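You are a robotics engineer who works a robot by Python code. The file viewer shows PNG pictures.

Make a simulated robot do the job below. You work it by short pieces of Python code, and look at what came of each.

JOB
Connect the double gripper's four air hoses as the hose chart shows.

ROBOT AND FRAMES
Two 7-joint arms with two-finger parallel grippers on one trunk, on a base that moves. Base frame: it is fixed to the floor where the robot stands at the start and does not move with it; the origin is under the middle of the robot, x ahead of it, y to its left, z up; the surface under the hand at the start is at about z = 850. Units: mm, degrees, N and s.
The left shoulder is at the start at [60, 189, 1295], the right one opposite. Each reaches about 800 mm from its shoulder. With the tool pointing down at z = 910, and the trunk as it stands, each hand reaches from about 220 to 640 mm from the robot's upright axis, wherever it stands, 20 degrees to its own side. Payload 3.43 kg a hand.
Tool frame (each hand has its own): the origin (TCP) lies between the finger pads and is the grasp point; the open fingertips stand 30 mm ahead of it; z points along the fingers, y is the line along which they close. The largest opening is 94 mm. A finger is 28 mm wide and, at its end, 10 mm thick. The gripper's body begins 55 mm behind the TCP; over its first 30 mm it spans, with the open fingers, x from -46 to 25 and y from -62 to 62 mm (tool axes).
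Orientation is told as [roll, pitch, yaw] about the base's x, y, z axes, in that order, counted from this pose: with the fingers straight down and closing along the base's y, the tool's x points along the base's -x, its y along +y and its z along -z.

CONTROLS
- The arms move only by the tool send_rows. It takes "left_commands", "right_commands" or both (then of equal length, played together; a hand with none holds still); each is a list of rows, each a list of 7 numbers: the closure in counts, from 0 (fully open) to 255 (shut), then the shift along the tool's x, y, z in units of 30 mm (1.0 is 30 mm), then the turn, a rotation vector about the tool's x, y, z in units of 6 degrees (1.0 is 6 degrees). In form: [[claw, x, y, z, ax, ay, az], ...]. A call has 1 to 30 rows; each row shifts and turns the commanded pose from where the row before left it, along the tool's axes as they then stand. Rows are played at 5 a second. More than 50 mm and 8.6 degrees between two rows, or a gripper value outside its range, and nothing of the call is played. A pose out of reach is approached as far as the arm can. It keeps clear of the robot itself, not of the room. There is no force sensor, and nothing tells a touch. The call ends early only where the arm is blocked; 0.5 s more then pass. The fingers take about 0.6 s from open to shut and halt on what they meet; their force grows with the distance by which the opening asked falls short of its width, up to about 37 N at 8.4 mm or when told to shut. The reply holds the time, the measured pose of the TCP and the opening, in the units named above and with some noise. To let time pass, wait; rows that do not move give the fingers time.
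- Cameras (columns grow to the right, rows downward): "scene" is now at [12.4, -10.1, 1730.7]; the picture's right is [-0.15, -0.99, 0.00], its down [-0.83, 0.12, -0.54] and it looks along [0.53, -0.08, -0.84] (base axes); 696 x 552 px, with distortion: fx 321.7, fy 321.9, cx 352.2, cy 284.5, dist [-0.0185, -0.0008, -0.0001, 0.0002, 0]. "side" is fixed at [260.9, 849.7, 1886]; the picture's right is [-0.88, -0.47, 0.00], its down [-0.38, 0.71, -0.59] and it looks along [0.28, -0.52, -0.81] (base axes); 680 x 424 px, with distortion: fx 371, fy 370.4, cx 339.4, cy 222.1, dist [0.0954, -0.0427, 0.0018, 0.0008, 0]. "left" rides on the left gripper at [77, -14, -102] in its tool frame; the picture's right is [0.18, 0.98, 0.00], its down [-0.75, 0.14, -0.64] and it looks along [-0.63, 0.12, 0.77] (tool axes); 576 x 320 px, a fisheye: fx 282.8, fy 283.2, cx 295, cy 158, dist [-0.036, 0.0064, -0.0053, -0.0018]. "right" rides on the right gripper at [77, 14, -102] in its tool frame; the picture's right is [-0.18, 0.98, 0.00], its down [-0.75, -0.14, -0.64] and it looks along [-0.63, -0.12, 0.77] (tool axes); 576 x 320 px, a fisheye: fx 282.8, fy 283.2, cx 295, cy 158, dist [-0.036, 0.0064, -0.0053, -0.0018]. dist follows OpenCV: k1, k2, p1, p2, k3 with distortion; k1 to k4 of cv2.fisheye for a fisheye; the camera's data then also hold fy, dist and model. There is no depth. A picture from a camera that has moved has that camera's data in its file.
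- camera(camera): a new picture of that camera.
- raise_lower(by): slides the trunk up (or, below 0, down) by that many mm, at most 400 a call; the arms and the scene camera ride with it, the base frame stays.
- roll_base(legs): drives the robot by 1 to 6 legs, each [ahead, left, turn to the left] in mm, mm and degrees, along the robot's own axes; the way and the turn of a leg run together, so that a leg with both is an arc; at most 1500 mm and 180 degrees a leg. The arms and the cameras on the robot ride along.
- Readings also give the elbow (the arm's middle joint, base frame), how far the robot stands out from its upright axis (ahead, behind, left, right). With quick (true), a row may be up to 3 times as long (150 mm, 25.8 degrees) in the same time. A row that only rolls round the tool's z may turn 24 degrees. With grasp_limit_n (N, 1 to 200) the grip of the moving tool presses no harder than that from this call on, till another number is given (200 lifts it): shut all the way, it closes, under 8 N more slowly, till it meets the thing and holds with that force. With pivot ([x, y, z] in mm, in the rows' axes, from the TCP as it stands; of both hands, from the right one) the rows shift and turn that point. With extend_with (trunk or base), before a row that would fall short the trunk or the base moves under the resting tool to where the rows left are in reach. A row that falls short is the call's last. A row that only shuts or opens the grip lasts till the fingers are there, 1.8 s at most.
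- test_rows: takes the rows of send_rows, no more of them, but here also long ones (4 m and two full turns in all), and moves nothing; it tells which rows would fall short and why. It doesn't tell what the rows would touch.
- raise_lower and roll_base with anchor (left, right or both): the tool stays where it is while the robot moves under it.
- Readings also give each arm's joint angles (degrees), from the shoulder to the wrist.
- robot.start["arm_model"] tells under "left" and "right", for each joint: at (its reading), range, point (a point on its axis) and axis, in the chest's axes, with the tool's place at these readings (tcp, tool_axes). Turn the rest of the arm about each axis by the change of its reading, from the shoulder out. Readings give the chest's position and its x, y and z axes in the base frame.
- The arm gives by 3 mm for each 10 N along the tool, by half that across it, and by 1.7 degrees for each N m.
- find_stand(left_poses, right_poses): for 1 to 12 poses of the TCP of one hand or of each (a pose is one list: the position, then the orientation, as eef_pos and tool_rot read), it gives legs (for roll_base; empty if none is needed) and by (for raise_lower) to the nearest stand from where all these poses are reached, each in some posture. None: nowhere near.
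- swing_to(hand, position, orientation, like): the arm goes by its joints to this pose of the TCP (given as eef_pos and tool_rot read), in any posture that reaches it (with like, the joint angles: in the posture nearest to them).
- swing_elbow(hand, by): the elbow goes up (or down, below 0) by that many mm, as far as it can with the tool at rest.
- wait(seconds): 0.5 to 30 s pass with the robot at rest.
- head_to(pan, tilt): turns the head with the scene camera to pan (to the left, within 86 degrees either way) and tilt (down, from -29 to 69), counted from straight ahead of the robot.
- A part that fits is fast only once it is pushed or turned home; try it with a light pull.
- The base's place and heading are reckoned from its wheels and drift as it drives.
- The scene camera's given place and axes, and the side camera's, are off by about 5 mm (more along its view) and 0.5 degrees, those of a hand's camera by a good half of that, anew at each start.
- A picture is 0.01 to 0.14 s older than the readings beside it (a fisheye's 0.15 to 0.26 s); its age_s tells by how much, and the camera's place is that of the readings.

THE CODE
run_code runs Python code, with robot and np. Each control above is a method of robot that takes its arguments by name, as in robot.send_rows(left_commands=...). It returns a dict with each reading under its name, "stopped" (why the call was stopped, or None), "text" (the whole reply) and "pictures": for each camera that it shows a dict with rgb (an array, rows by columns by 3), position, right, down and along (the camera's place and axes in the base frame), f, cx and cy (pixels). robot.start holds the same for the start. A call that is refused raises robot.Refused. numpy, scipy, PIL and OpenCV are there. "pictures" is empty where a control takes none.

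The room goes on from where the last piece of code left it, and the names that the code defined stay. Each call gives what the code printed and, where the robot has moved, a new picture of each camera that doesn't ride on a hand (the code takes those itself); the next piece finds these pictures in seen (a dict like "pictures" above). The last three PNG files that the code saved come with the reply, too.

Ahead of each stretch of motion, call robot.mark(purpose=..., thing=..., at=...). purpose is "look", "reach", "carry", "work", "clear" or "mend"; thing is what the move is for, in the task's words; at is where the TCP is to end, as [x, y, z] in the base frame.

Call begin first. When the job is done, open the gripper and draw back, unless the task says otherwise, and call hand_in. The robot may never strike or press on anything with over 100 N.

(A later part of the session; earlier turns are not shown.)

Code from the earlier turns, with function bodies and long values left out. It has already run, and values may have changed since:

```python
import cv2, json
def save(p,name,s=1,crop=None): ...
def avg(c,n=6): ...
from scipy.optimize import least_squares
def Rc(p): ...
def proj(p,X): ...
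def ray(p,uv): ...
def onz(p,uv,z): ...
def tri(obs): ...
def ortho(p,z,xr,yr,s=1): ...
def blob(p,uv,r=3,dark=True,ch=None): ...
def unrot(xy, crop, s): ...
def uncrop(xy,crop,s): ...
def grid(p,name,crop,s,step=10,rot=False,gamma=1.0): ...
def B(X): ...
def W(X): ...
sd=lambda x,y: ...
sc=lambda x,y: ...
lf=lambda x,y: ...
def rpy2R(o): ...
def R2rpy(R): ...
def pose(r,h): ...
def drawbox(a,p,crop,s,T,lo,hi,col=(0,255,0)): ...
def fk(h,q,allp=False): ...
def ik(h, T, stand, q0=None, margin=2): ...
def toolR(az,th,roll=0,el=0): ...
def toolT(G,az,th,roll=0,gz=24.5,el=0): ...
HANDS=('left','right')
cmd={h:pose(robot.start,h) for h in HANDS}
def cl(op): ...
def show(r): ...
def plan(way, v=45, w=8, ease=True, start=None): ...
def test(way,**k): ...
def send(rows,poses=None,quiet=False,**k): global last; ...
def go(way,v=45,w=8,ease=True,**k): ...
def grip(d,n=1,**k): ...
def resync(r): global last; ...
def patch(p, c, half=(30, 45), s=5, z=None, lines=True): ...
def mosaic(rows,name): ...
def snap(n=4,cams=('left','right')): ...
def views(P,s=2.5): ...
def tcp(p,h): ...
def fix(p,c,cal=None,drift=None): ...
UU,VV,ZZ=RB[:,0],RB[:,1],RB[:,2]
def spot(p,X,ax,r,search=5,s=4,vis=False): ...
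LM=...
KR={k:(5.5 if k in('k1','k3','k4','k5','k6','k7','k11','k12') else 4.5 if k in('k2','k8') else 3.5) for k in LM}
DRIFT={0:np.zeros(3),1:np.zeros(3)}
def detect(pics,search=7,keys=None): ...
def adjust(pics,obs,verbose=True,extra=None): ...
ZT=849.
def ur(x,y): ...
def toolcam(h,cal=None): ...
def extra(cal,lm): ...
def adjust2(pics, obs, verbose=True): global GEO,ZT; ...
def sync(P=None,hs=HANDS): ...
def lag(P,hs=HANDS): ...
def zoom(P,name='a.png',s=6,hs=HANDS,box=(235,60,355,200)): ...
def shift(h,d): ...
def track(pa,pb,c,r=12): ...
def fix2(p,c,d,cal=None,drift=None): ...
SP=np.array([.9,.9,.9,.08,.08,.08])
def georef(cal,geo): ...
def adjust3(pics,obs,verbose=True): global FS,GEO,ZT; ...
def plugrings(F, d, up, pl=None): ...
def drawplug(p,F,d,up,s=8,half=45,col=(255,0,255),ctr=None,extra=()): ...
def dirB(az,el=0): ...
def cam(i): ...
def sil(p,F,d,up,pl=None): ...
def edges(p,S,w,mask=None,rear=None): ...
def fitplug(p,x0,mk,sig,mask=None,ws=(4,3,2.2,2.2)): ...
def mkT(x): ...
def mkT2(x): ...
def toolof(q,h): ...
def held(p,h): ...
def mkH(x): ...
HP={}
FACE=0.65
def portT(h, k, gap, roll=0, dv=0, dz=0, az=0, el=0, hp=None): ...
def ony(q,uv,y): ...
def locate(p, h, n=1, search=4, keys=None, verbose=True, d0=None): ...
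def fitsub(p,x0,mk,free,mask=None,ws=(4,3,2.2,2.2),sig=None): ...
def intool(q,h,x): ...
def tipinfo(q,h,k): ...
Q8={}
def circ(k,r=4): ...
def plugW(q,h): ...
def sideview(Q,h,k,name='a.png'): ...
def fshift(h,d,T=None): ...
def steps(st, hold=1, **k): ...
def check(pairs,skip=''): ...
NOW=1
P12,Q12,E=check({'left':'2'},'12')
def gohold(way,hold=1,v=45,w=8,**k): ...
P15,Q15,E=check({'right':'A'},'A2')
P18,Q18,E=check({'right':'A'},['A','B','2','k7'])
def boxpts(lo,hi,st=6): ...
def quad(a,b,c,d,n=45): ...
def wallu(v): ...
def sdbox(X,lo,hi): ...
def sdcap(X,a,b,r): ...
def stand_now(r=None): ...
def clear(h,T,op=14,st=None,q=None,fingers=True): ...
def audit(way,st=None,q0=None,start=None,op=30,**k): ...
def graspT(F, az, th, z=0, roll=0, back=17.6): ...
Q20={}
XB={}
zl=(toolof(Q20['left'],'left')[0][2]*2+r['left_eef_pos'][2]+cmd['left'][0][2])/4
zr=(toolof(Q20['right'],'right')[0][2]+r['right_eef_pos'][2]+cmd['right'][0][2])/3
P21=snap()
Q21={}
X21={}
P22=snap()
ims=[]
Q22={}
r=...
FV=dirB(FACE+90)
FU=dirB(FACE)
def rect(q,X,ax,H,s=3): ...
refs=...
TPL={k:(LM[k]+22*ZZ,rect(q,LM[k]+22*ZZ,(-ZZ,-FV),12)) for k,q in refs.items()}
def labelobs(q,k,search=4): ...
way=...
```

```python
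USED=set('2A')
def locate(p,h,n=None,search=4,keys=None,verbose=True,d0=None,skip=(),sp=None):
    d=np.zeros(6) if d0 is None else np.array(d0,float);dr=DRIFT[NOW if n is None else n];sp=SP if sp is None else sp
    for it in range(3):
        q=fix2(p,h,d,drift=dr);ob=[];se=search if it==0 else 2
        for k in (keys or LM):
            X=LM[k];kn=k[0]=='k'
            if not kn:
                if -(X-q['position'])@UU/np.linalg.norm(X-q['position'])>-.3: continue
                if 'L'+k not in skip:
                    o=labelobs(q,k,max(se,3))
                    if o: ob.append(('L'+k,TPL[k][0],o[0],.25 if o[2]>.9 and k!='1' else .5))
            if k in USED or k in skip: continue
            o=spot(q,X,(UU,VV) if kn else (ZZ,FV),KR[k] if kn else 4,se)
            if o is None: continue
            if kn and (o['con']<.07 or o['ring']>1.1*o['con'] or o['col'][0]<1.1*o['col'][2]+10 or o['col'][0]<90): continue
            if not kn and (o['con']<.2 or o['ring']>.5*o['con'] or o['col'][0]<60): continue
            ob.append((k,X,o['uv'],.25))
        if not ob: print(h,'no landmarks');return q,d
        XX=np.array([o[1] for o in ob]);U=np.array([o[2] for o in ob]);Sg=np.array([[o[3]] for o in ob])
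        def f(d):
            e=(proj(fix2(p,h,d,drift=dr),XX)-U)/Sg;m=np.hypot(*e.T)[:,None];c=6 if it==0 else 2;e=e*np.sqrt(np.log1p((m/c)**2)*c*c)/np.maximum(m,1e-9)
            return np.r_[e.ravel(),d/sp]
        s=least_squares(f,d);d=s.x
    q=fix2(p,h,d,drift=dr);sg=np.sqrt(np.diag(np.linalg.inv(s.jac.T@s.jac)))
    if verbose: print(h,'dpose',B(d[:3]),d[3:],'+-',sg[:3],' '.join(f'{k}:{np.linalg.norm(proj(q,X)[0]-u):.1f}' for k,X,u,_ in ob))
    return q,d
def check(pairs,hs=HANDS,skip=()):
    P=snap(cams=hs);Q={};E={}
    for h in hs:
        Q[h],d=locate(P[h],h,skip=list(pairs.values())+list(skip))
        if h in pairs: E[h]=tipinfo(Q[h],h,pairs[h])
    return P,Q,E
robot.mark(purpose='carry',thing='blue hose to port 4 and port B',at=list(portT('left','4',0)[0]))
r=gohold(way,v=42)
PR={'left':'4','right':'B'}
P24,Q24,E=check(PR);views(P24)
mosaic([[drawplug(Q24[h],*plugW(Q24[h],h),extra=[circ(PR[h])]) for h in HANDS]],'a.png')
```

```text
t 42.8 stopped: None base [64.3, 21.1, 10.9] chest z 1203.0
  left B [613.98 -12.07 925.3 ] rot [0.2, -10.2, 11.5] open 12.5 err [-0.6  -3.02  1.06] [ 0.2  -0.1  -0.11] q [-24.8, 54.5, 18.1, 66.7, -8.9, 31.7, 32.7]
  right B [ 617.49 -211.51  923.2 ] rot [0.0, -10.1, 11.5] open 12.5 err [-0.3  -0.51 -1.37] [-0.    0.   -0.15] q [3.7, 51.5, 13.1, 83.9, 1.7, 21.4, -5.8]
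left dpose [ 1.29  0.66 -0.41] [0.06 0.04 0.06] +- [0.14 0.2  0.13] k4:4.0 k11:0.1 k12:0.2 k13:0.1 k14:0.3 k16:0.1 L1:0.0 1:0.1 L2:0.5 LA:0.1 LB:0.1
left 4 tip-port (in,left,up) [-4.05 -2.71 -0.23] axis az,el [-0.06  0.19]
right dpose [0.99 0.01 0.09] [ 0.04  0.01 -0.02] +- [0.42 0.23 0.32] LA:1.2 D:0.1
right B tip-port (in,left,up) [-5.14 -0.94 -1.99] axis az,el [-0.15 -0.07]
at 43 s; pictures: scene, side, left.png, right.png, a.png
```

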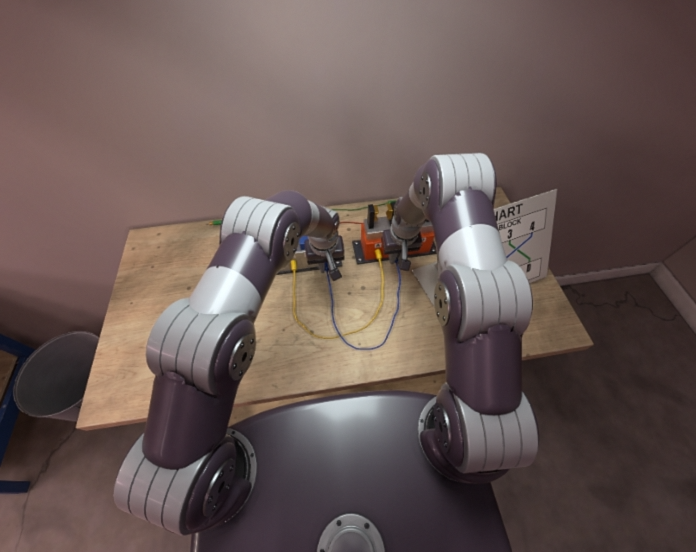

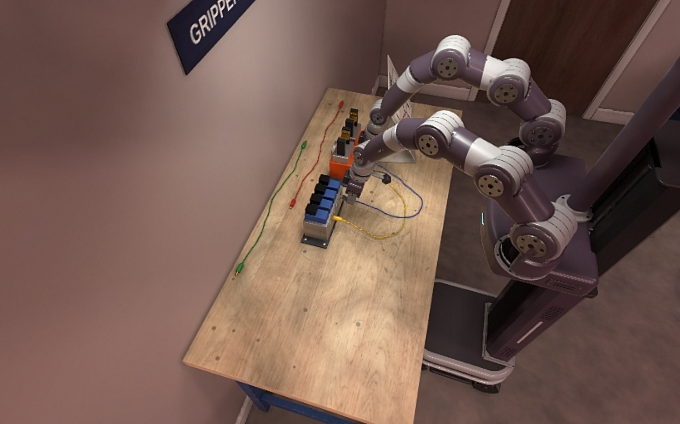

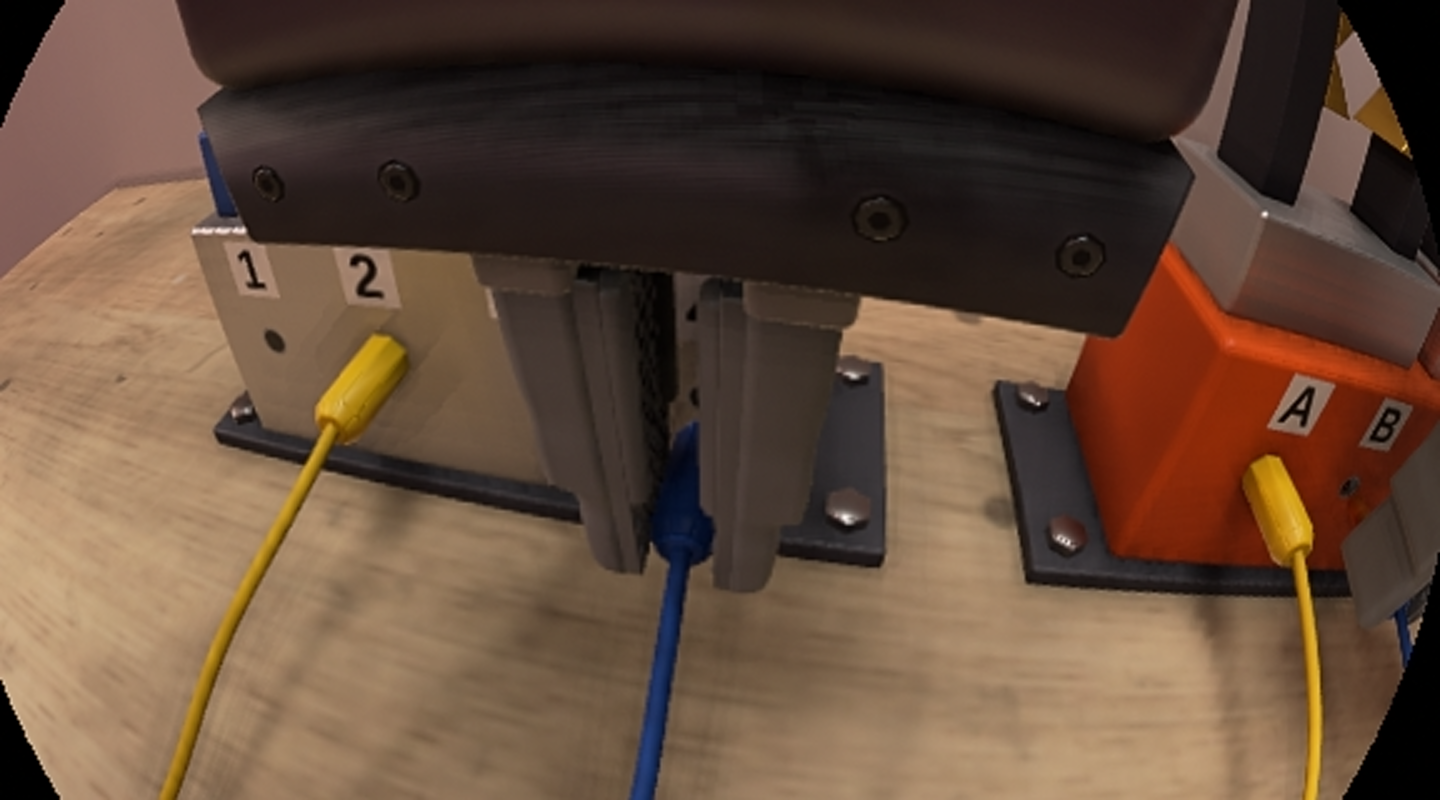

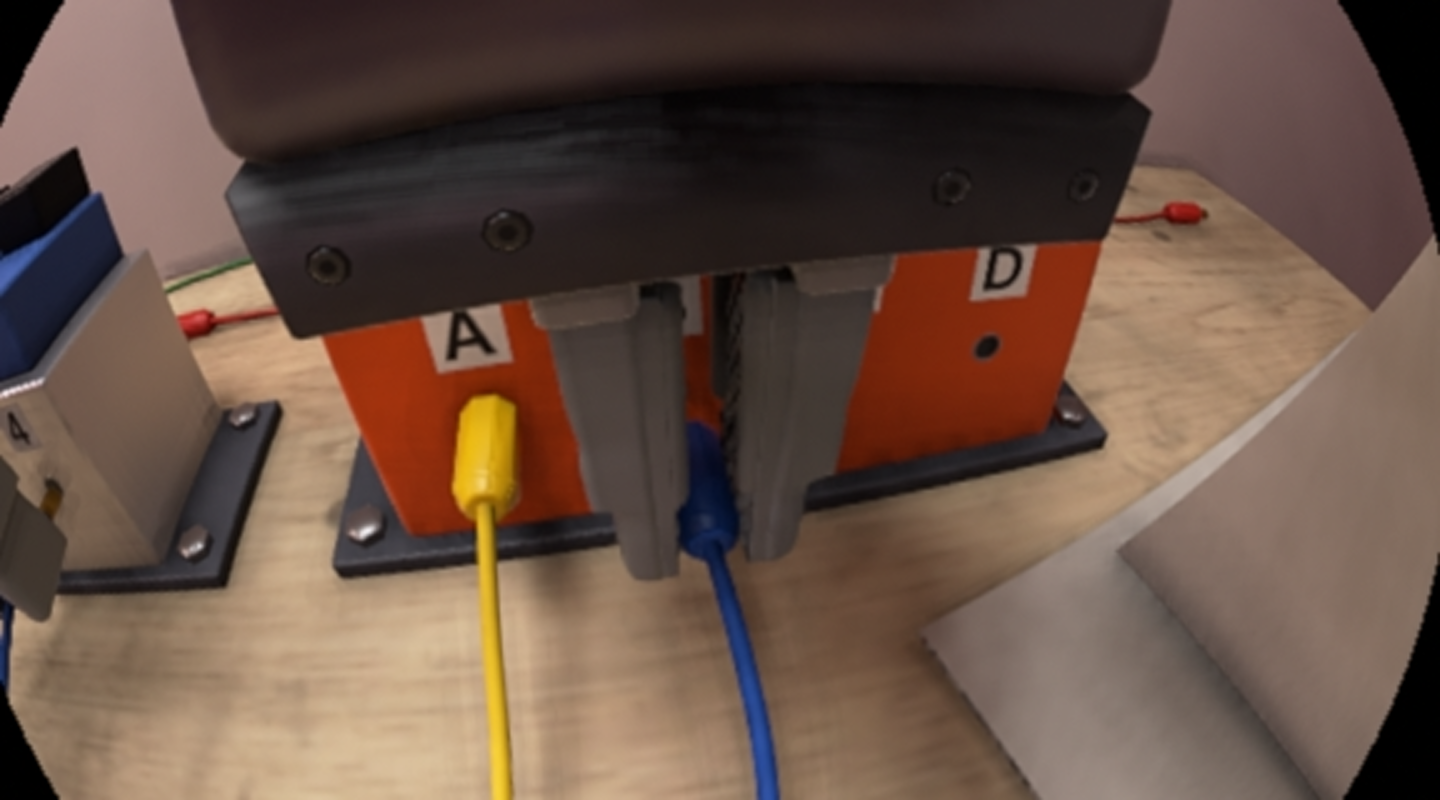

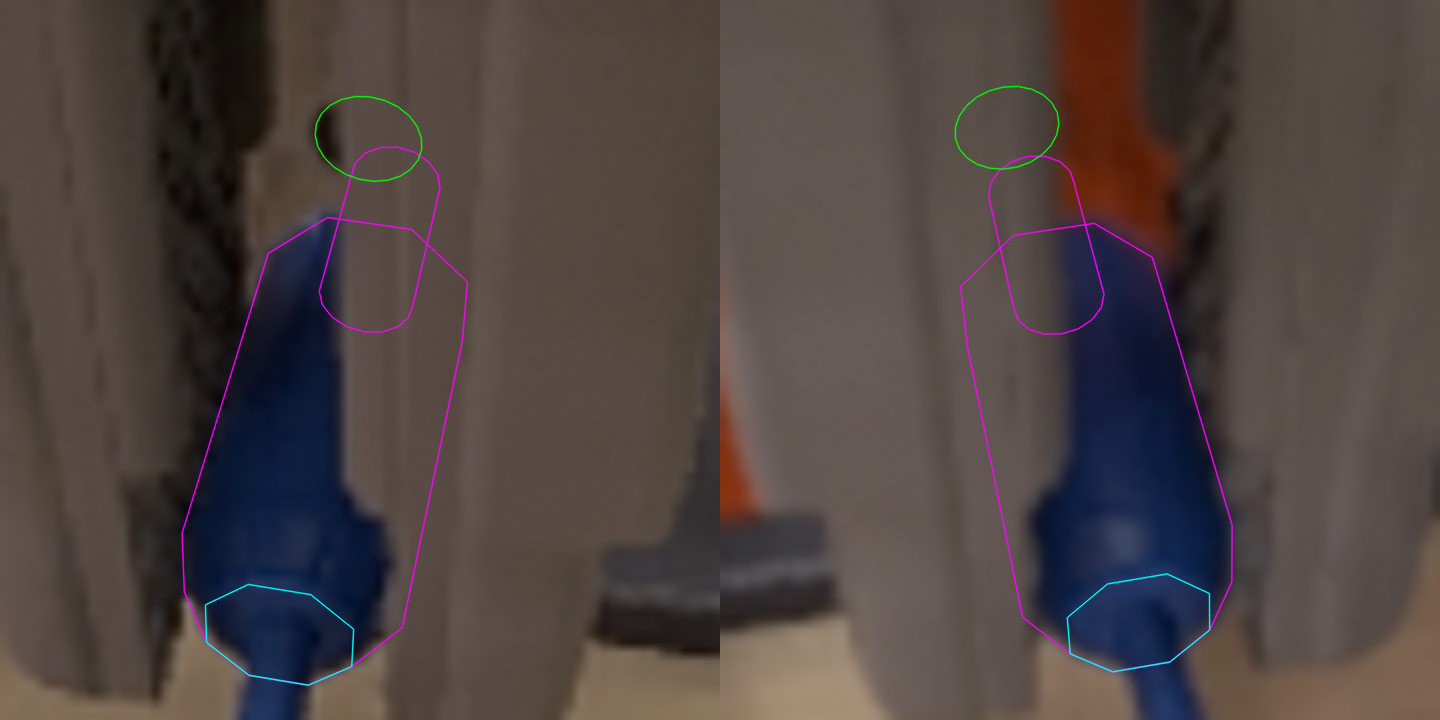

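```python
def rect2(q,X,ax,H,s=3):
    g1=(np.arange(int(2*H[0]*s)+1)-H[0]*s)/s;g2=(np.arange(int(2*H[1]*s)+1)-H[1]*s)/s;A,Bb=np.meshgrid(g1,g2,indexing='ij')
    if (X-q['position'])@q['along']<30: return None
    uv=proj(q,X+A.reshape(-1,1)*ax[0]+Bb.reshape(-1,1)*ax[1]).reshape(A.shape+(2,)).astype(np.float32);h,w=q['rgb'].shape[:2]
    if uv.min()<1 or uv[...,0].max()>w-2 or uv[...,1].max()>h-2: return None
    return cv2.remap(q['rgb'].astype(np.float32),uv[...,0],uv[...,1],cv2.INTER_CUBIC)
refs.update({'1':Q24['left'],'A':Q24['left'],'B':Q24['left']})
TPL={k:(LM[k]+20.5*ZZ,rect2(q,LM[k]+20.5*ZZ,(-ZZ,-FV),(7,12))) for k,q in refs.items()}
def labelobs(q,k,search=4):
    X,t=TPL[k];im=rect2(q,X,(-ZZ,-FV),(7+search,12+search))
    if im is None: return None
    f=lambda a:cv2.GaussianBlur(a[...,1],(0,0),2.0)
    c=cv2.matchTemplate(f(im),f(t),cv2.TM_CCOEFF_NORMED);i,j=np.unravel_index(c.argmax(),c.shape)
    if c[i,j]<.8 or i in(0,c.shape[0]-1) or j in(0,c.shape[1]-1): return None
    di=.5*(c[i-1,j]-c[i+1,j])/(c[i-1,j]-2*c[i,j]+c[i+1,j]);dj=.5*(c[i,j-1]-c[i,j+1])/(c[i,j-1]-2*c[i,j]+c[i,j+1])
    o=(np.array([i+di,j+dj])-search*3)/3
    return proj(q,X-o[0]*ZZ-o[1]*FV)[0],o,c[i,j]
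for k in TPL:
    print(k,[(n,labelobs(q,k)[1].round(1),round(float(labelobs(q,k)[2]),2)) for n,q in [('5',cam(5)),('6',cam(6)),('8',cam(8)),('14',cam(14)),('8l',Q8['left']),('8r',Q8['right']),('15l',Q15['left']),('15r',Q15['right']),('18r',Q18['right']),('24l',Q24['left']),('24r',Q24['right'])] if labelobs(q,k)])
for h in HANDS:
    Q24[h],d=locate(P24[h],h,skip=['4','B','k4']);E[h]=tipinfo(Q24[h],h,PR[h])
def mkS(x): return LM[KS]+x[0]*FU+x[1]*FV+x[2]*ZZ,dirB(FACE+x[3],x[4]),ZZ
for h,KS in (('left','2'),('left','A'),('right','A')):
    x,n,e=fitsub(Q24[h],[0,0,0,0,0],mkS,[0,1]);print('seated',KS,h,x,n,e)
ims=[drawplug(Q24[o],*plugW(Q24[h],h),s=18,half=20,ctr=proj(Q24[o],LM[PR[h]])[0],extra=[circ(PR[h])]) for h,o in (('left','right'),('right','left'))]
mosaic([ims],'a.png')
```

```text
1 [('24l', array([ 0., -0.]), 1.0)]
2 [('8r', array([ 0.3, -0.3]), 0.81), ('15l', array([0., 0.]), 1.0), ('24l', array([ 0. , -0.3]), 0.98)]
3 [('8l', array([0., 0.]), 1.0), ('8r', array([0. , 0.1]), 0.86)]
4 [('5', array([-0.1,  0.1]), 0.9), ('6', array([0.2, 0.1]), 0.87), ('8l', array([0., 0.]), 1.0), ('8r', array([0.1, 0.2]), 0.95), ('15r', array([-0.1,  0.1]), 0.96), ('18r', array([-0. ,  0.1]), 0.96)]
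A [('5', array([0. , 0.2]), 0.82), ('6', array([-0. ,  0.1]), 0.82), ('8', array([ 0.1, -0. ]), 0.93), ('14', array([ 0.1, -0. ]), 0.94), ('15l', array([0.2, 0.3]), 0.98), ('24l', array([ 0., -0.]), 1.0), ('24r', array([-0. , -0.4]), 0.99)]
B [('5', array([0. , 0.1]), 0.81), ('8', array([0. , 0.1]), 0.9), ('14', array([ 0. , -0.1]), 0.93), ('24l', array([0., 0.]), 1.0)]
C [('5', array([-0.4, -0. ]), 0.87), ('6', array([0.1, 0.1]), 0.85), ('15r', array([-0.1, -0.1]), 1.0), ('18r', array([0., 0.]), 1.0)]
D [('6', array([-0.2,  0.1]), 0.87), ('15r', array([-0.1,  0.1]), 0.99), ('18r', array([ 0., -0.]), 1.0), ('24r', array([-0.2, -0. ]), 0.99)]
left dpose [ 1.31  0.53 -0.43] [0.06 0.03 0.07] +- [0.12 0.17 0.12] k11:0.1 k12:0.2 k13:0.1 k14:0.3 k16:0.1 L1:0.1 1:0.1 L2:0.2 LA:0.1 LB:0.1
left 4 tip-port (in,left,up) [-4.02 -2.84 -0.25] axis az,el [-0.04  0.2 ]
right dpose [ 1.32 -0.27 -0.25] [ 0.04  0.01 -0.02] +- [0.22 0.14 0.18] LA:0.1 LD:0.1 D:0.1
right B tip-port (in,left,up) [-4.81 -1.22 -2.33] axis az,el [-0.15 -0.07]
seated 2 left [-0.52 -0.58  0.    0.    0.  ] 64 0.15146342831890328
seated A left [-0.09 -0.19  0.    0.    0.  ] 61 0.19020476721316656
seated A right [-0.14  0.43  0.    0.    0.  ] 71 0.20512575516291387
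at 43 s; pictures: a.png
```

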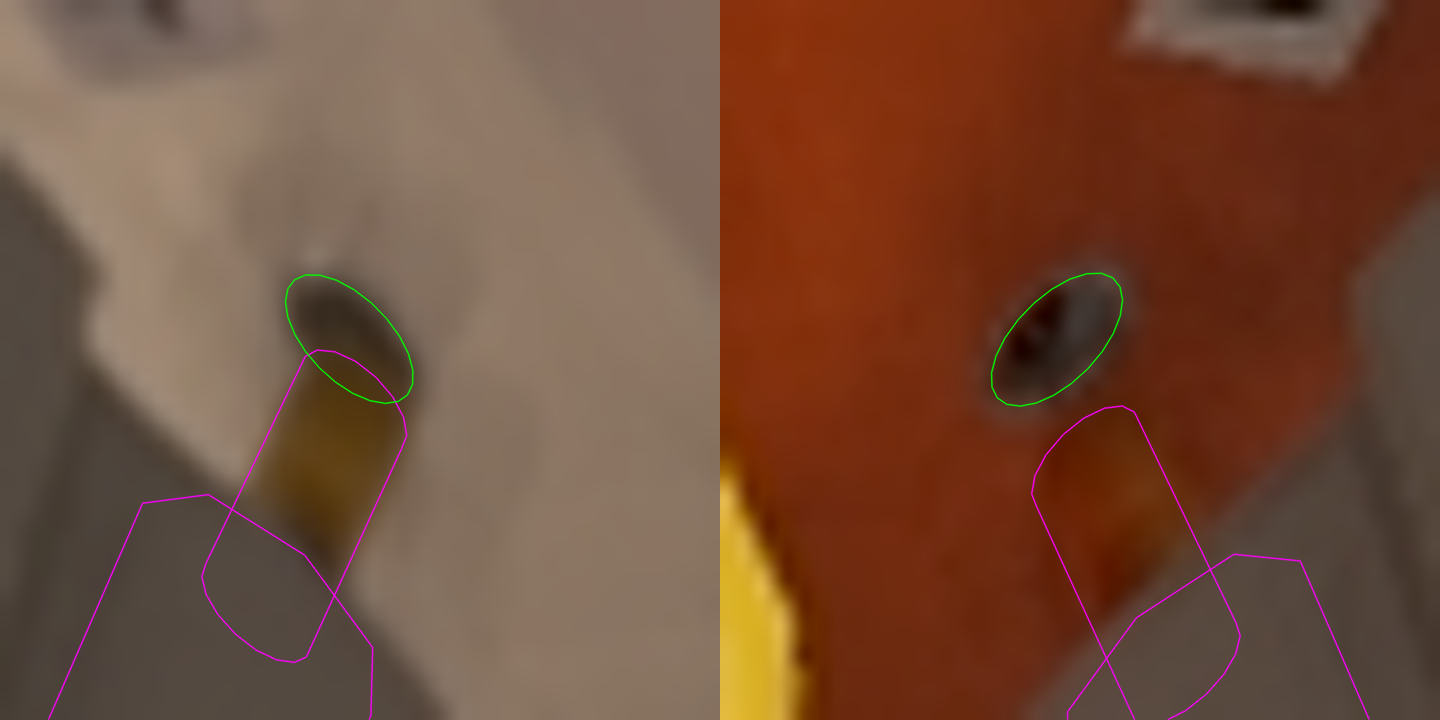

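```python
robot.mark(purpose='work',thing='blue plugs into port 4 and port B',at=list(portT('left','4',0)[0]))
def align(E,gap=2.2):
    return steps({h:[(fshift(h,[f*(-gap-e[0]),-e[1],-e[2]]),None) for f in (.4,1)] for h,e in E.items()},hold=2)
E['right'][1]=-1.05
r=align(E)
P25,Q25,E=check(PR,skip=['k4'])
def cross(Q,name='a.png'):
    mosaic([[drawplug(Q[o],*plugW(Q[h],h),s=18,half=20,ctr=proj(Q[o],LM[PR[h]])[0],extra=[circ(PR[h])]) for h,o in (('left','right'),('right','left'))]],name)
cross(Q25)
```

```text
t 43.6 stopped: None base [64.3, 21.1, 10.9] chest z 1203.0
  left B [615.84  -9.28 924.4 ] rot [0.2, -10.2, 11.5] open 12.5 err [-0.52 -3.08 -0.08] [ 0.2  -0.1  -0.11] q [-24.4, 54.5, 17.9, 66.6, -8.7, 31.8, 32.1]
  right B [ 618.99 -209.56  925.5 ] rot [0.0, -10.0, 11.5] open 12.5 err [-1.4   0.37 -1.4 ] [-0.    0.1  -0.15] q [3.3, 51.8, 12.7, 83.2, 1.5, 22.3, -5.2]
left dpose [-0.66 -0.02 -0.47] [-0.07  0.03  0.06] +- [0.12 0.17 0.12] k11:0.2 k12:0.3 k13:0.3 k14:0.1 k16:0.1 L1:0.2 1:0.2 L2:0.1 LA:0.0 LB:0.0
left 4 tip-port (in,left,up) [-2.57  0.16  0.89] axis az,el [0.02 0.25]
right dpose [-0.95 -1.25  0.41] [ 0.01  0.   -0.03] +- [0.22 0.13 0.18] LA:0.1 LD:0.1 D:0.0
right B tip-port (in,left,up) [-2.49  0.95 -0.19] axis az,el [-0.14 -0.11]
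at 44 s; pictures: scene, side, a.png
```

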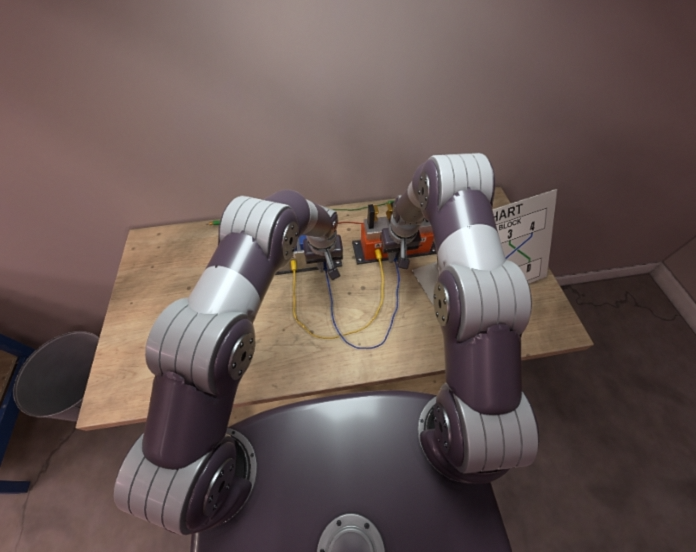

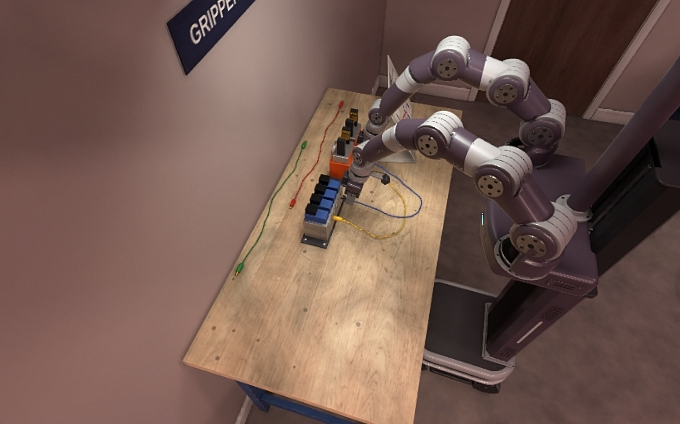

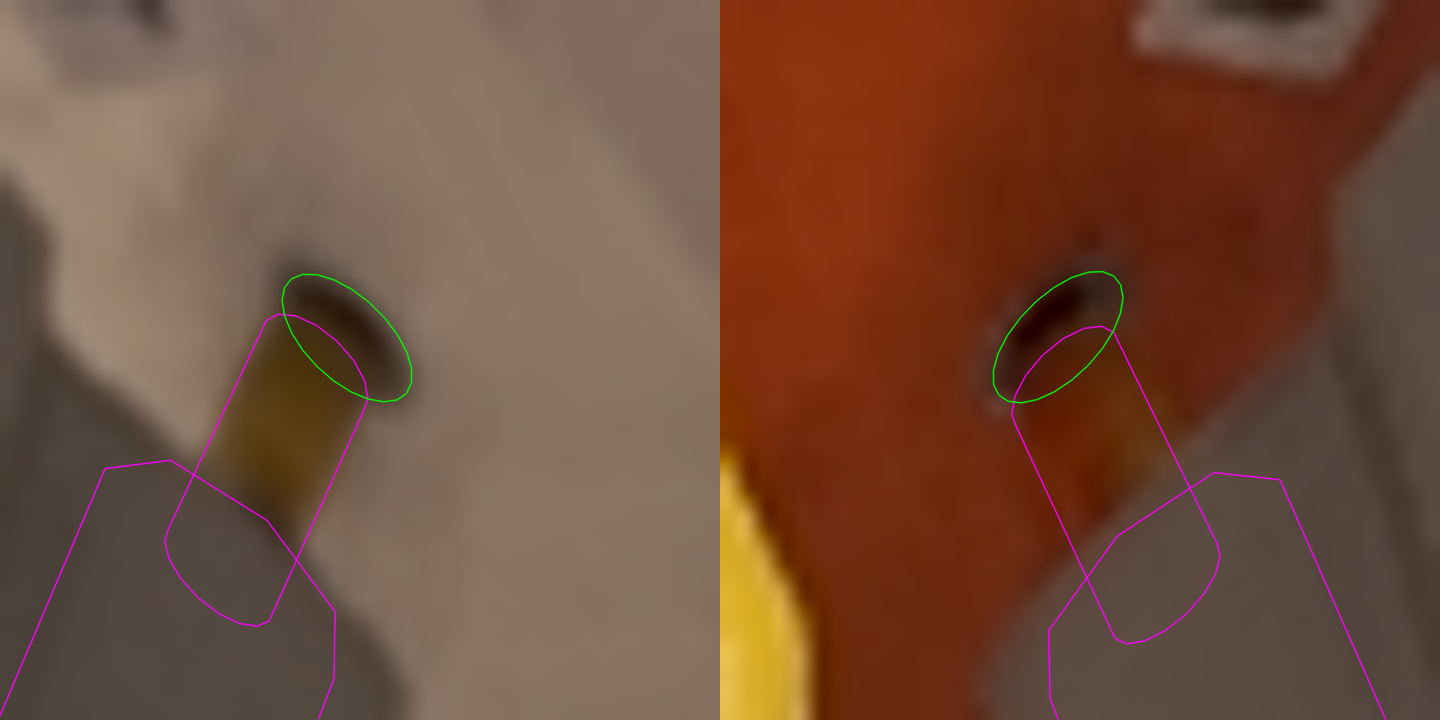

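```python
def enter(E,depth=6,k=.8):
    return steps({h:[(fshift(h,[x,-k*e[1],-k*e[2]]),None) for x in (0.3,-e[0]-.5,-e[0]+depth/3,-e[0]+2*depth/3,-e[0]+depth)] for h,e in E.items()},hold=1)
r=enter(E)
P26,Q26,E=check(PR,skip=['k4'])
def home(hs,tot=15.5):
    return steps({h:[(fshift(h,[tot*f,0,1.1*f]),None) for f in (.2,.4,.6,.78,.92,1)] for h in hs},hold=2)
if all(e[0]>2.5 for e in E.values()):
    r=home(HANDS)
    P27,Q27,E=check(PR,skip=['k4'])
    mosaic([[drawplug(Q27[h],*plugW(Q27[h],h)) for h in HANDS]],'a.png')
else: cross(Q26)
```

```text
t 44.9 stopped: None base [64.2, 21.0, 10.9] chest z 1202.1
  left B [621.38  -9.64 924.4 ] rot [0.2, -10.0, 11.5] open 12.4 err [-3.56 -3.41  0.63] [ 0.2   0.1  -0.12] q [-24.0, 56.2, 16.9, 64.7, -7.9, 33.3, 30.8]
  right B [ 625.92 -210.6   925.1 ] rot [0.1, -9.3, 11.5] open 12.5 err [-2.97 -0.01 -1.95] [ 0.09  0.8  -0.13] q [3.3, 53.3, 11.7, 81.0, 1.5, 24.6, -5.3]
left dpose [-0.15 -1.69 -0.51] [0.01 0.   0.08] +- [0.14 0.18 0.14] k11:0.1 k12:0.1 k13:0.2 k14:0.1 k16:0.0 L1:0.2 1:0.1 L2:0.3 LA:0.1
left 4 tip-port (in,left,up) [ 2.27  0.05 -0.07] axis az,el [ 0.02 -0.02]
right dpose [ 0.32 -0.29  0.97] [ 0.03  0.   -0.03] +- [0.21 0.13 0.18] LA:0.1 LD:0.1 D:0.1
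right B tip-port (in,left,up) [ 2.62  0.53 -0.19] axis az,el [-0.08 -0.81]
at 45 s; pictures: scene, side, a.png
```

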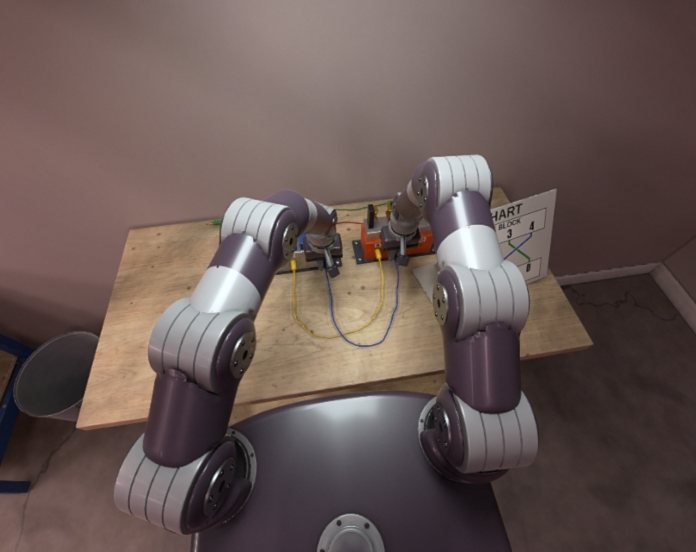

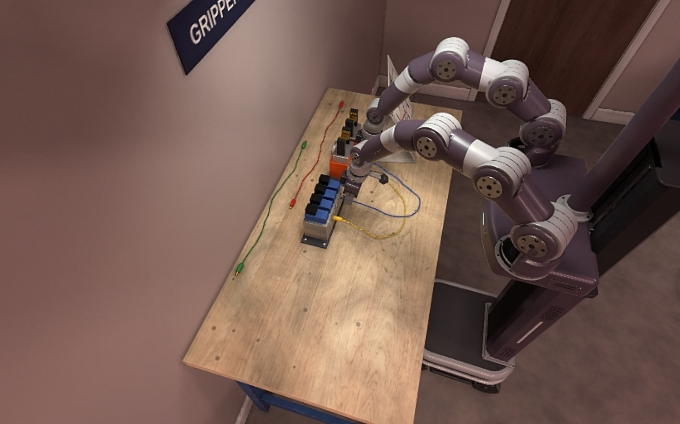

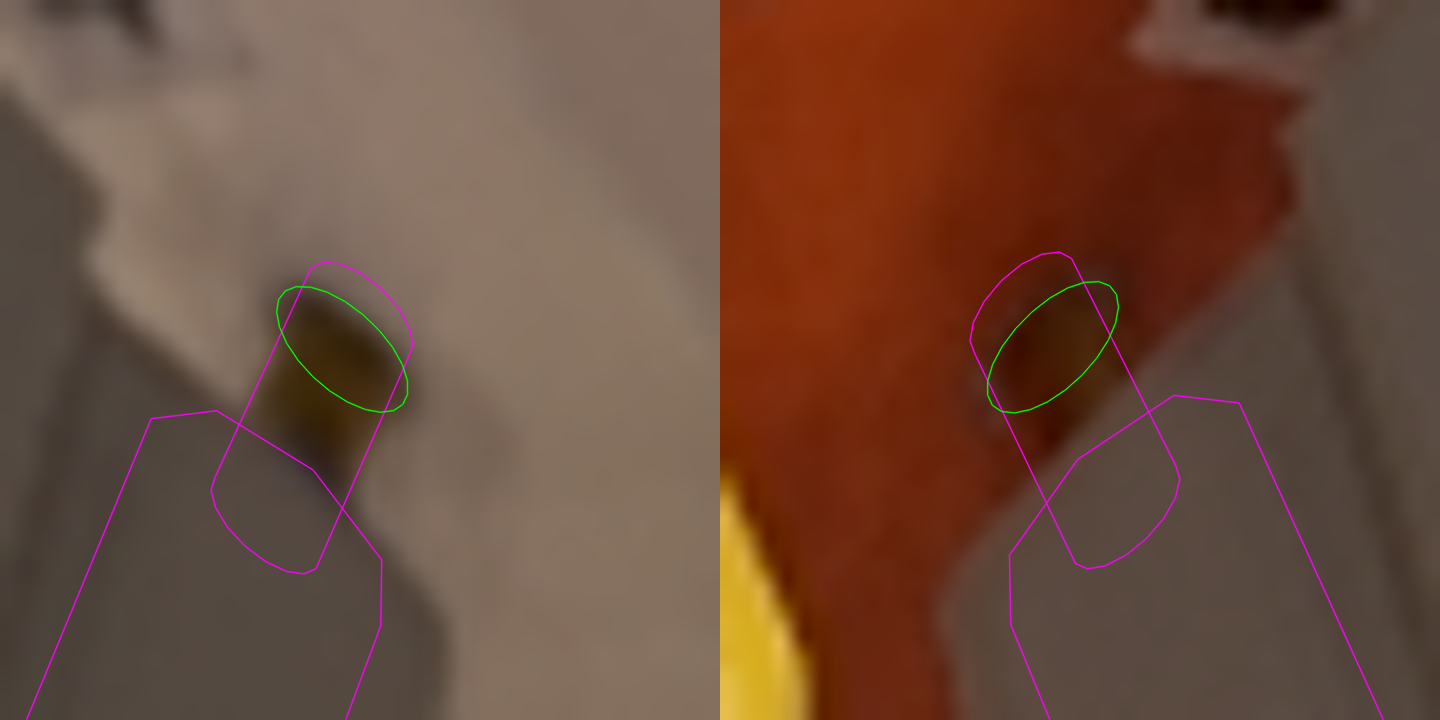

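```python
r=home(HANDS,16)
P27,Q27,E=check(PR,skip=['k4'])
mosaic([[drawplug(Q27[h],*plugW(Q27[h],h)) for h in HANDS]],'a.png')
```

```text
t 46.6 stopped: None base [64.1, 21.0, 10.9] chest z 1202.5
  left B [630.16  -9.01 925.  ] rot [0.3, -9.2, 11.4] open 12.4 err [-10.78  -2.95   0.13] [ 0.29  0.9  -0.2 ] q [-23.2, 59.8, 14.6, 60.4, -6.4, 37.2, 28.5]
  right B [ 635.61 -211.06  925.6 ] rot [0.1, -8.6, 11.4] open 12.5 err [-9.28 -0.65 -2.55] [ 0.08  1.5  -0.23] q [3.2, 56.2, 10.1, 76.9, 1.1, 28.4, -4.7]
left dpose [ 1.34  1.83 -0.21] [0.04 0.03 0.03] +- [0.12 0.14 0.12] k7:0.1 k11:0.1 k12:0.2 k13:0.1 k14:0.2 k16:0.1 L1:0.2 1:0.2 L2:0.1 3:0.2 LA:0.1
left 4 tip-port (in,left,up) [11.92 -0.07 -0.04] axis az,el [-0.21 -0.88]
right dpose [ 1.53  0.35 -0.11] [ 0.01 -0.    0.01] +- [0.19 0.11 0.17] LA:0.1 LC:0.1 LD:0.0 D:0.1
right B tip-port (in,left,up) [12.1   0.46 -0.34] axis az,el [-0.16 -1.52]
at 47 s; pictures: scene, side, a.png
```

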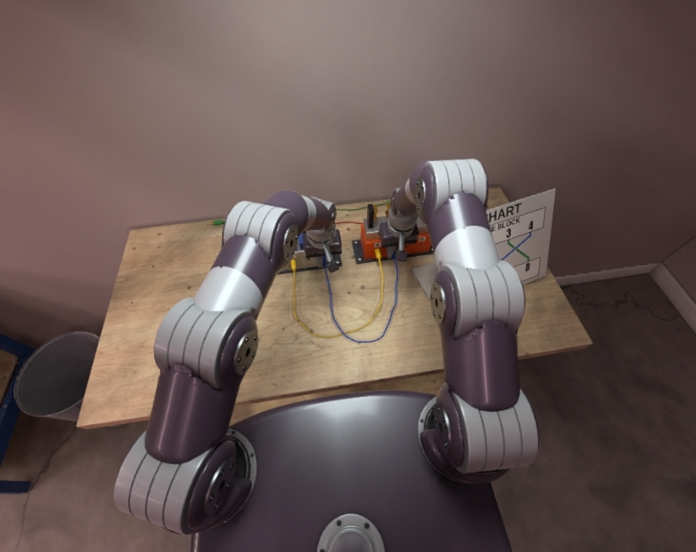

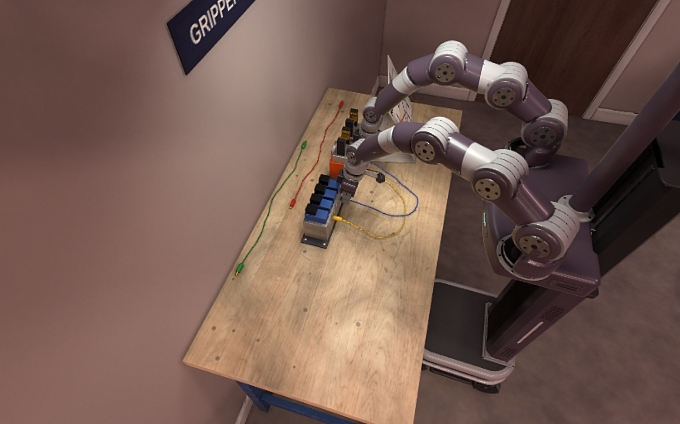

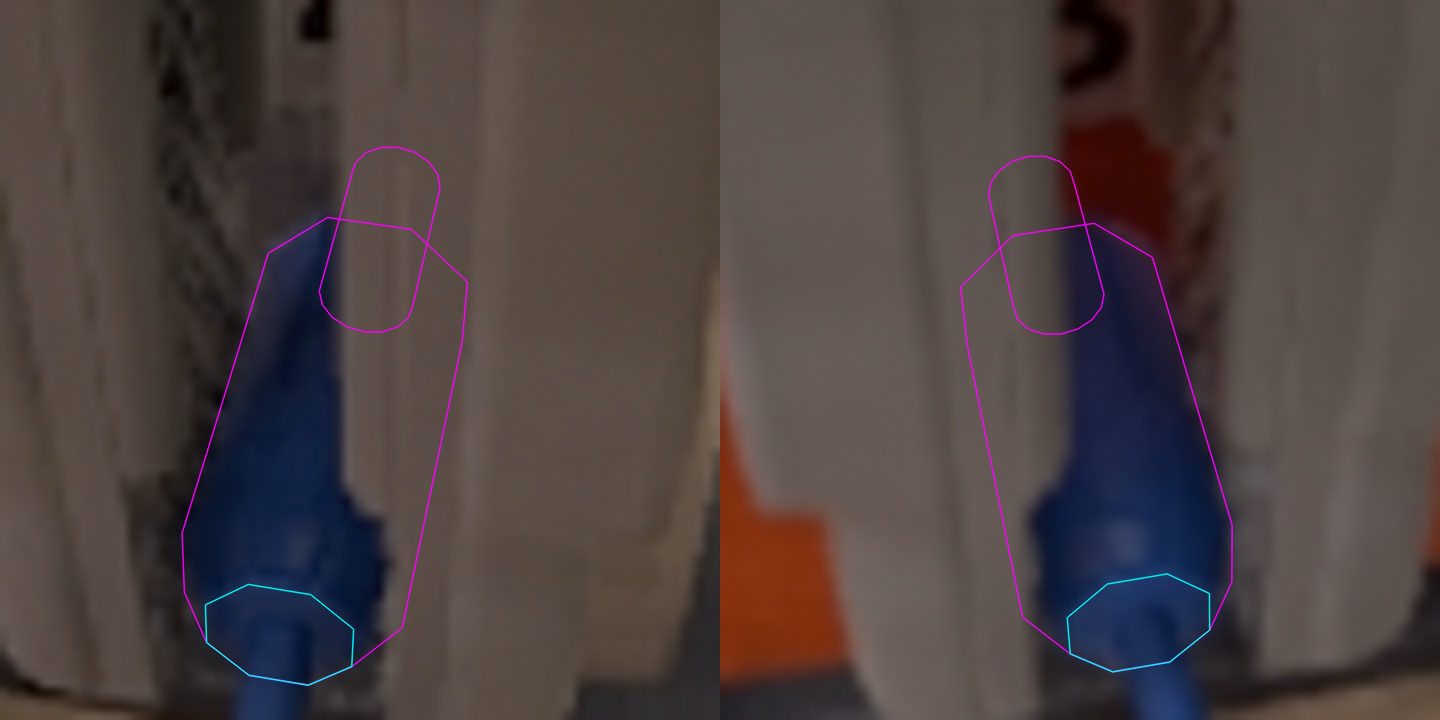

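```python
E0=E
r=steps({h:[(fshift(h,[2,0,0]),None)] for h in HANDS},hold=2)
P28,Q28,E=check(PR,skip=['k4'])
if all(E[h][0]-E0[h][0]<1 for h in HANDS):
    robot.mark(purpose='work',thing='test pull on blue plugs',at=list(fshift('left',[-14,0,0])[0]))
    r=steps({h:[(fshift(h,[x,0,z]),None) for x,z in ((-5,-.4),(-10,-.8),(-14,-1.1))] for h in HANDS},hold=2)
    P29,Q29,E=check(PR,skip=['k4'])
```

```text
t 47.3 stopped: None base [64.2, 21.0, 10.9] chest z 1203.2
  left B [630.28  -8.93 925.1 ] rot [0.3, -9.1, 11.4] open 12.4 err [-12.66  -2.9    0.23] [ 0.29  1.   -0.2 ] q [-23.1, 60.3, 14.3, 59.9, -6.2, 37.6, 28.2]
  right B [ 635.7  -211.08  925.7 ] rot [0.0, -8.4, 11.4] open 12.5 err [-11.18  -0.7   -2.45] [-0.02  1.7  -0.25] q [3.1, 56.8, 9.8, 76.2, 1.0, 29.2, -4.5]
left dpose [ 1.39  1.84 -0.24] [0.04 0.03 0.03] +- [0.12 0.14 0.12] k7:0.1 k11:0.1 k12:0.2 k13:0.1 k14:0.2 k16:0.1 L1:0.2 1:0.2 L2:0.1 3:0.2 LA:0.1
left 4 tip-port (in,left,up) [11.92 -0.06 -0.05] axis az,el [-0.2  -0.96]
right dpose [ 0.62 -0.04  0.84] [-0.03 -0.01  0.03] +- [0.19 0.11 0.17] LA:0.1 LC:0.1 LD:0.1 D:0.1
right B tip-port (in,left,up) [12.08  0.46 -0.33] axis az,el [-0.14 -1.85]
t 48.6 stopped: None base [64.6, 21.2, 10.9] chest z 1202.8
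  left B [630.49  -8.36 923.4 ] rot [0.0, -10.4, 11.5] open 12.4 err [ 1.55 -2.17 -0.37] [ 0.   -0.3  -0.15] q [-23.7, 56.8, 16.5, 63.7, -7.9, 33.5, 30.5]
  right B [ 635.07 -210.65  924.2 ] rot [0.0, -9.6, 11.6] open 12.5 err [ 2.19 -0.11 -2.85] [-0.01  0.5  -0.05] q [3.3, 53.8, 11.5, 79.9, 1.5, 24.8, -5.4]
left dpose [-0.08 -0.88 -0.73] [0.04 0.11 0.03] +- [0.12 0.14 0.12] k7:0.3 k11:0.2 k12:0.3 k13:0.1 k14:0.1 k16:0.1 L1:0.2 1:0.3 L2:0.1 3:0.3 LA:0.1
left 4 tip-port (in,left,up) [11.97  0.05  0.02] axis az,el [-0.15  0.37]
right dpose [ 0.12 -1.62  0.41] [-0.   -0.   -0.01] +- [0.19 0.12 0.16] LA:0.0 LC:0.1 LD:0.0 D:0.0
right B tip-port (in,left,up) [12.09  0.45 -0.15] axis az,el [-0.02 -0.31]
at 49 s; pictures: scene, side
```

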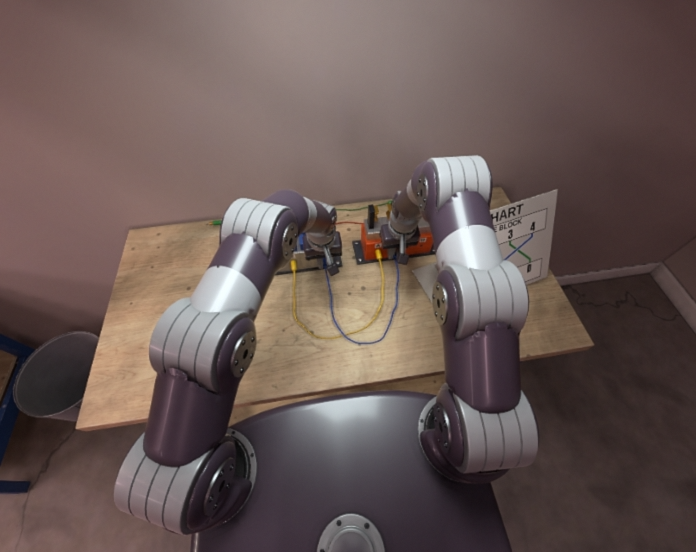

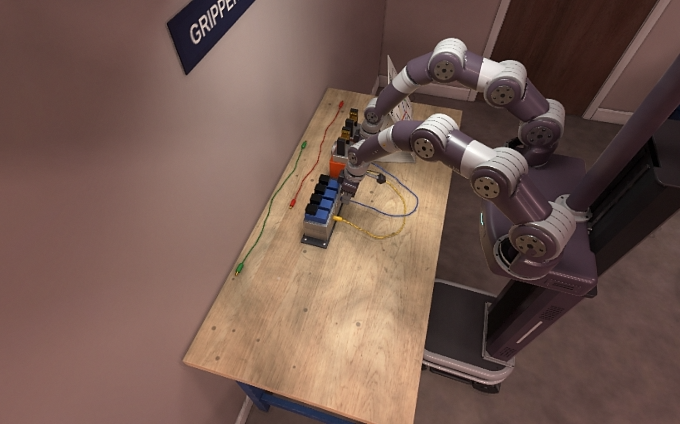

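```python
USED=set('2A4B')
mosaic([[patch(cam(4),(888,325,ZT+7),s=5),patch(cam(1),(888,325,ZT+7),s=5),patch(cam(3),(888,325,ZT+7),s=5)],
        [patch(cam(4),(827,28,ZT+7),s=5),patch(Q24['right'],(827,28,ZT+7),s=5),patch(cam(0),(827,28,ZT+7),s=5)]],'a.png')
print('back edge from left cam',[B(onz(Q8['left'],ur(*q),ZT)) for q in [(167,176)]])
def standB(u,v,al,z): return (*W([u,v,0])[:2],11-al,z)
HPn=np.array([-17.8,0,27.9,12,0])
for k,rolls in (('D',(-25,-30,-35,-40)),('C',(-10,-15,-20))):
    for ro in rolls: print(k,ro,[clear('left',portT('left',k,g,roll=ro,hp=HPn)) for g in (0,18)])
for ro in (18,20,22,25): print('green',ro,clear('left',toolT([887,320,857],90,0,-ro,gz=27),24),clear('left',toolT([887,320,857],90,0,ro,gz=27),24)['wall'])
for ro in (0,5,8,12): print('red',ro,clear('left',toolT([827,24,857],90,10,-ro,gz=25),30))
```

```text
back edge from left cam [array([906.83, 614.47, 850.07])]
D -25 [{'chart': (-5, 'cam'), 'valve': (170, 'j6'), 'orange': (2, 'f-'), 'wall': (252, 'bump')}, {'chart': (2, 'cam'), 'valve': (176, 'housing'), 'orange': (20, 'f-'), 'wall': (270, 'bump')}]
D -30 [{'chart': (4, 'cam'), 'valve': (152, 'j6'), 'orange': (2, 'f-'), 'wall': (252, 'bump')}, {'chart': (9, 'cam'), 'valve': (158, 'j6'), 'orange': (20, 'f-'), 'wall': (270, 'bump')}]
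D -35 [{'chart': (13, 'cam'), 'valve': (133, 'j6'), 'orange': (2, 'f-'), 'wall': (252, 'bump')}, {'chart': (17, 'cam'), 'valve': (140, 'j6'), 'orange': (20, 'f-'), 'wall': (270, 'bump')}]
D -40 [{'chart': (23, 'cam'), 'valve': (115, 'j6'), 'orange': (2, 'bump'), 'wall': (252, 'bump')}, {'chart': (25, 'cam'), 'valve': (123, 'j6'), 'orange': (16, 'bump'), 'wall': (270, 'bump')}]
C -10 [{'chart': (9, 'cam'), 'valve': (160, 'housing'), 'orange': (3, 'f-'), 'wall': (252, 'bump')}, {'chart': (10, 'j6'), 'valve': (162, 'housing'), 'orange': (20, 'f-'), 'wall': (270, 'bump')}]
C -15 [{'chart': (19, 'cam'), 'valve': (152, 'housing'), 'orange': (3, 'f-'), 'wall': (252, 'bump')}, {'chart': (24, 'cam'), 'valve': (155, 'housing'), 'orange': (20, 'f-'), 'wall': (270, 'bump')}]
C -20 [{'chart': (28, 'cam'), 'valve': (141, 'housing'), 'orange': (3, 'f+'), 'wall': (252, 'bump')}, {'chart': (30, 'housing'), 'valve': (144, 'housing'), 'orange': (20, 'f-'), 'wall': (270, 'bump')}]
green 18 {'valve': (129, 'cam'), 'wall': (2, 'housing')} (-108, 'j6')
green 20 {'valve': (125, 'cam'), 'wall': (4, 'f-')} (-115, 'j6')
green 22 {'valve': (121, 'cam'), 'wall': (4, 'f-')} (-123, 'j6')
green 25 {'valve': (115, 'cam'), 'wall': (5, 'f-')} (-134, 'j6')
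red 0 {'valve': (38, 'housing'), 'orange': (94, 'cam'), 'wall': (28, 'j6')}
red 5 {'valve': (30, 'housing'), 'orange': (86, 'cam'), 'wall': (45, 'housing')}
red 8 {'valve': (25, 'housing'), 'orange': (81, 'cam'), 'wall': (49, 'housing')}
red 12 {'valve': (19, 'housing'), 'orange': (74, 'cam'), 'wall': (55, 'housing')}
at 49 s; pictures: a.png
```

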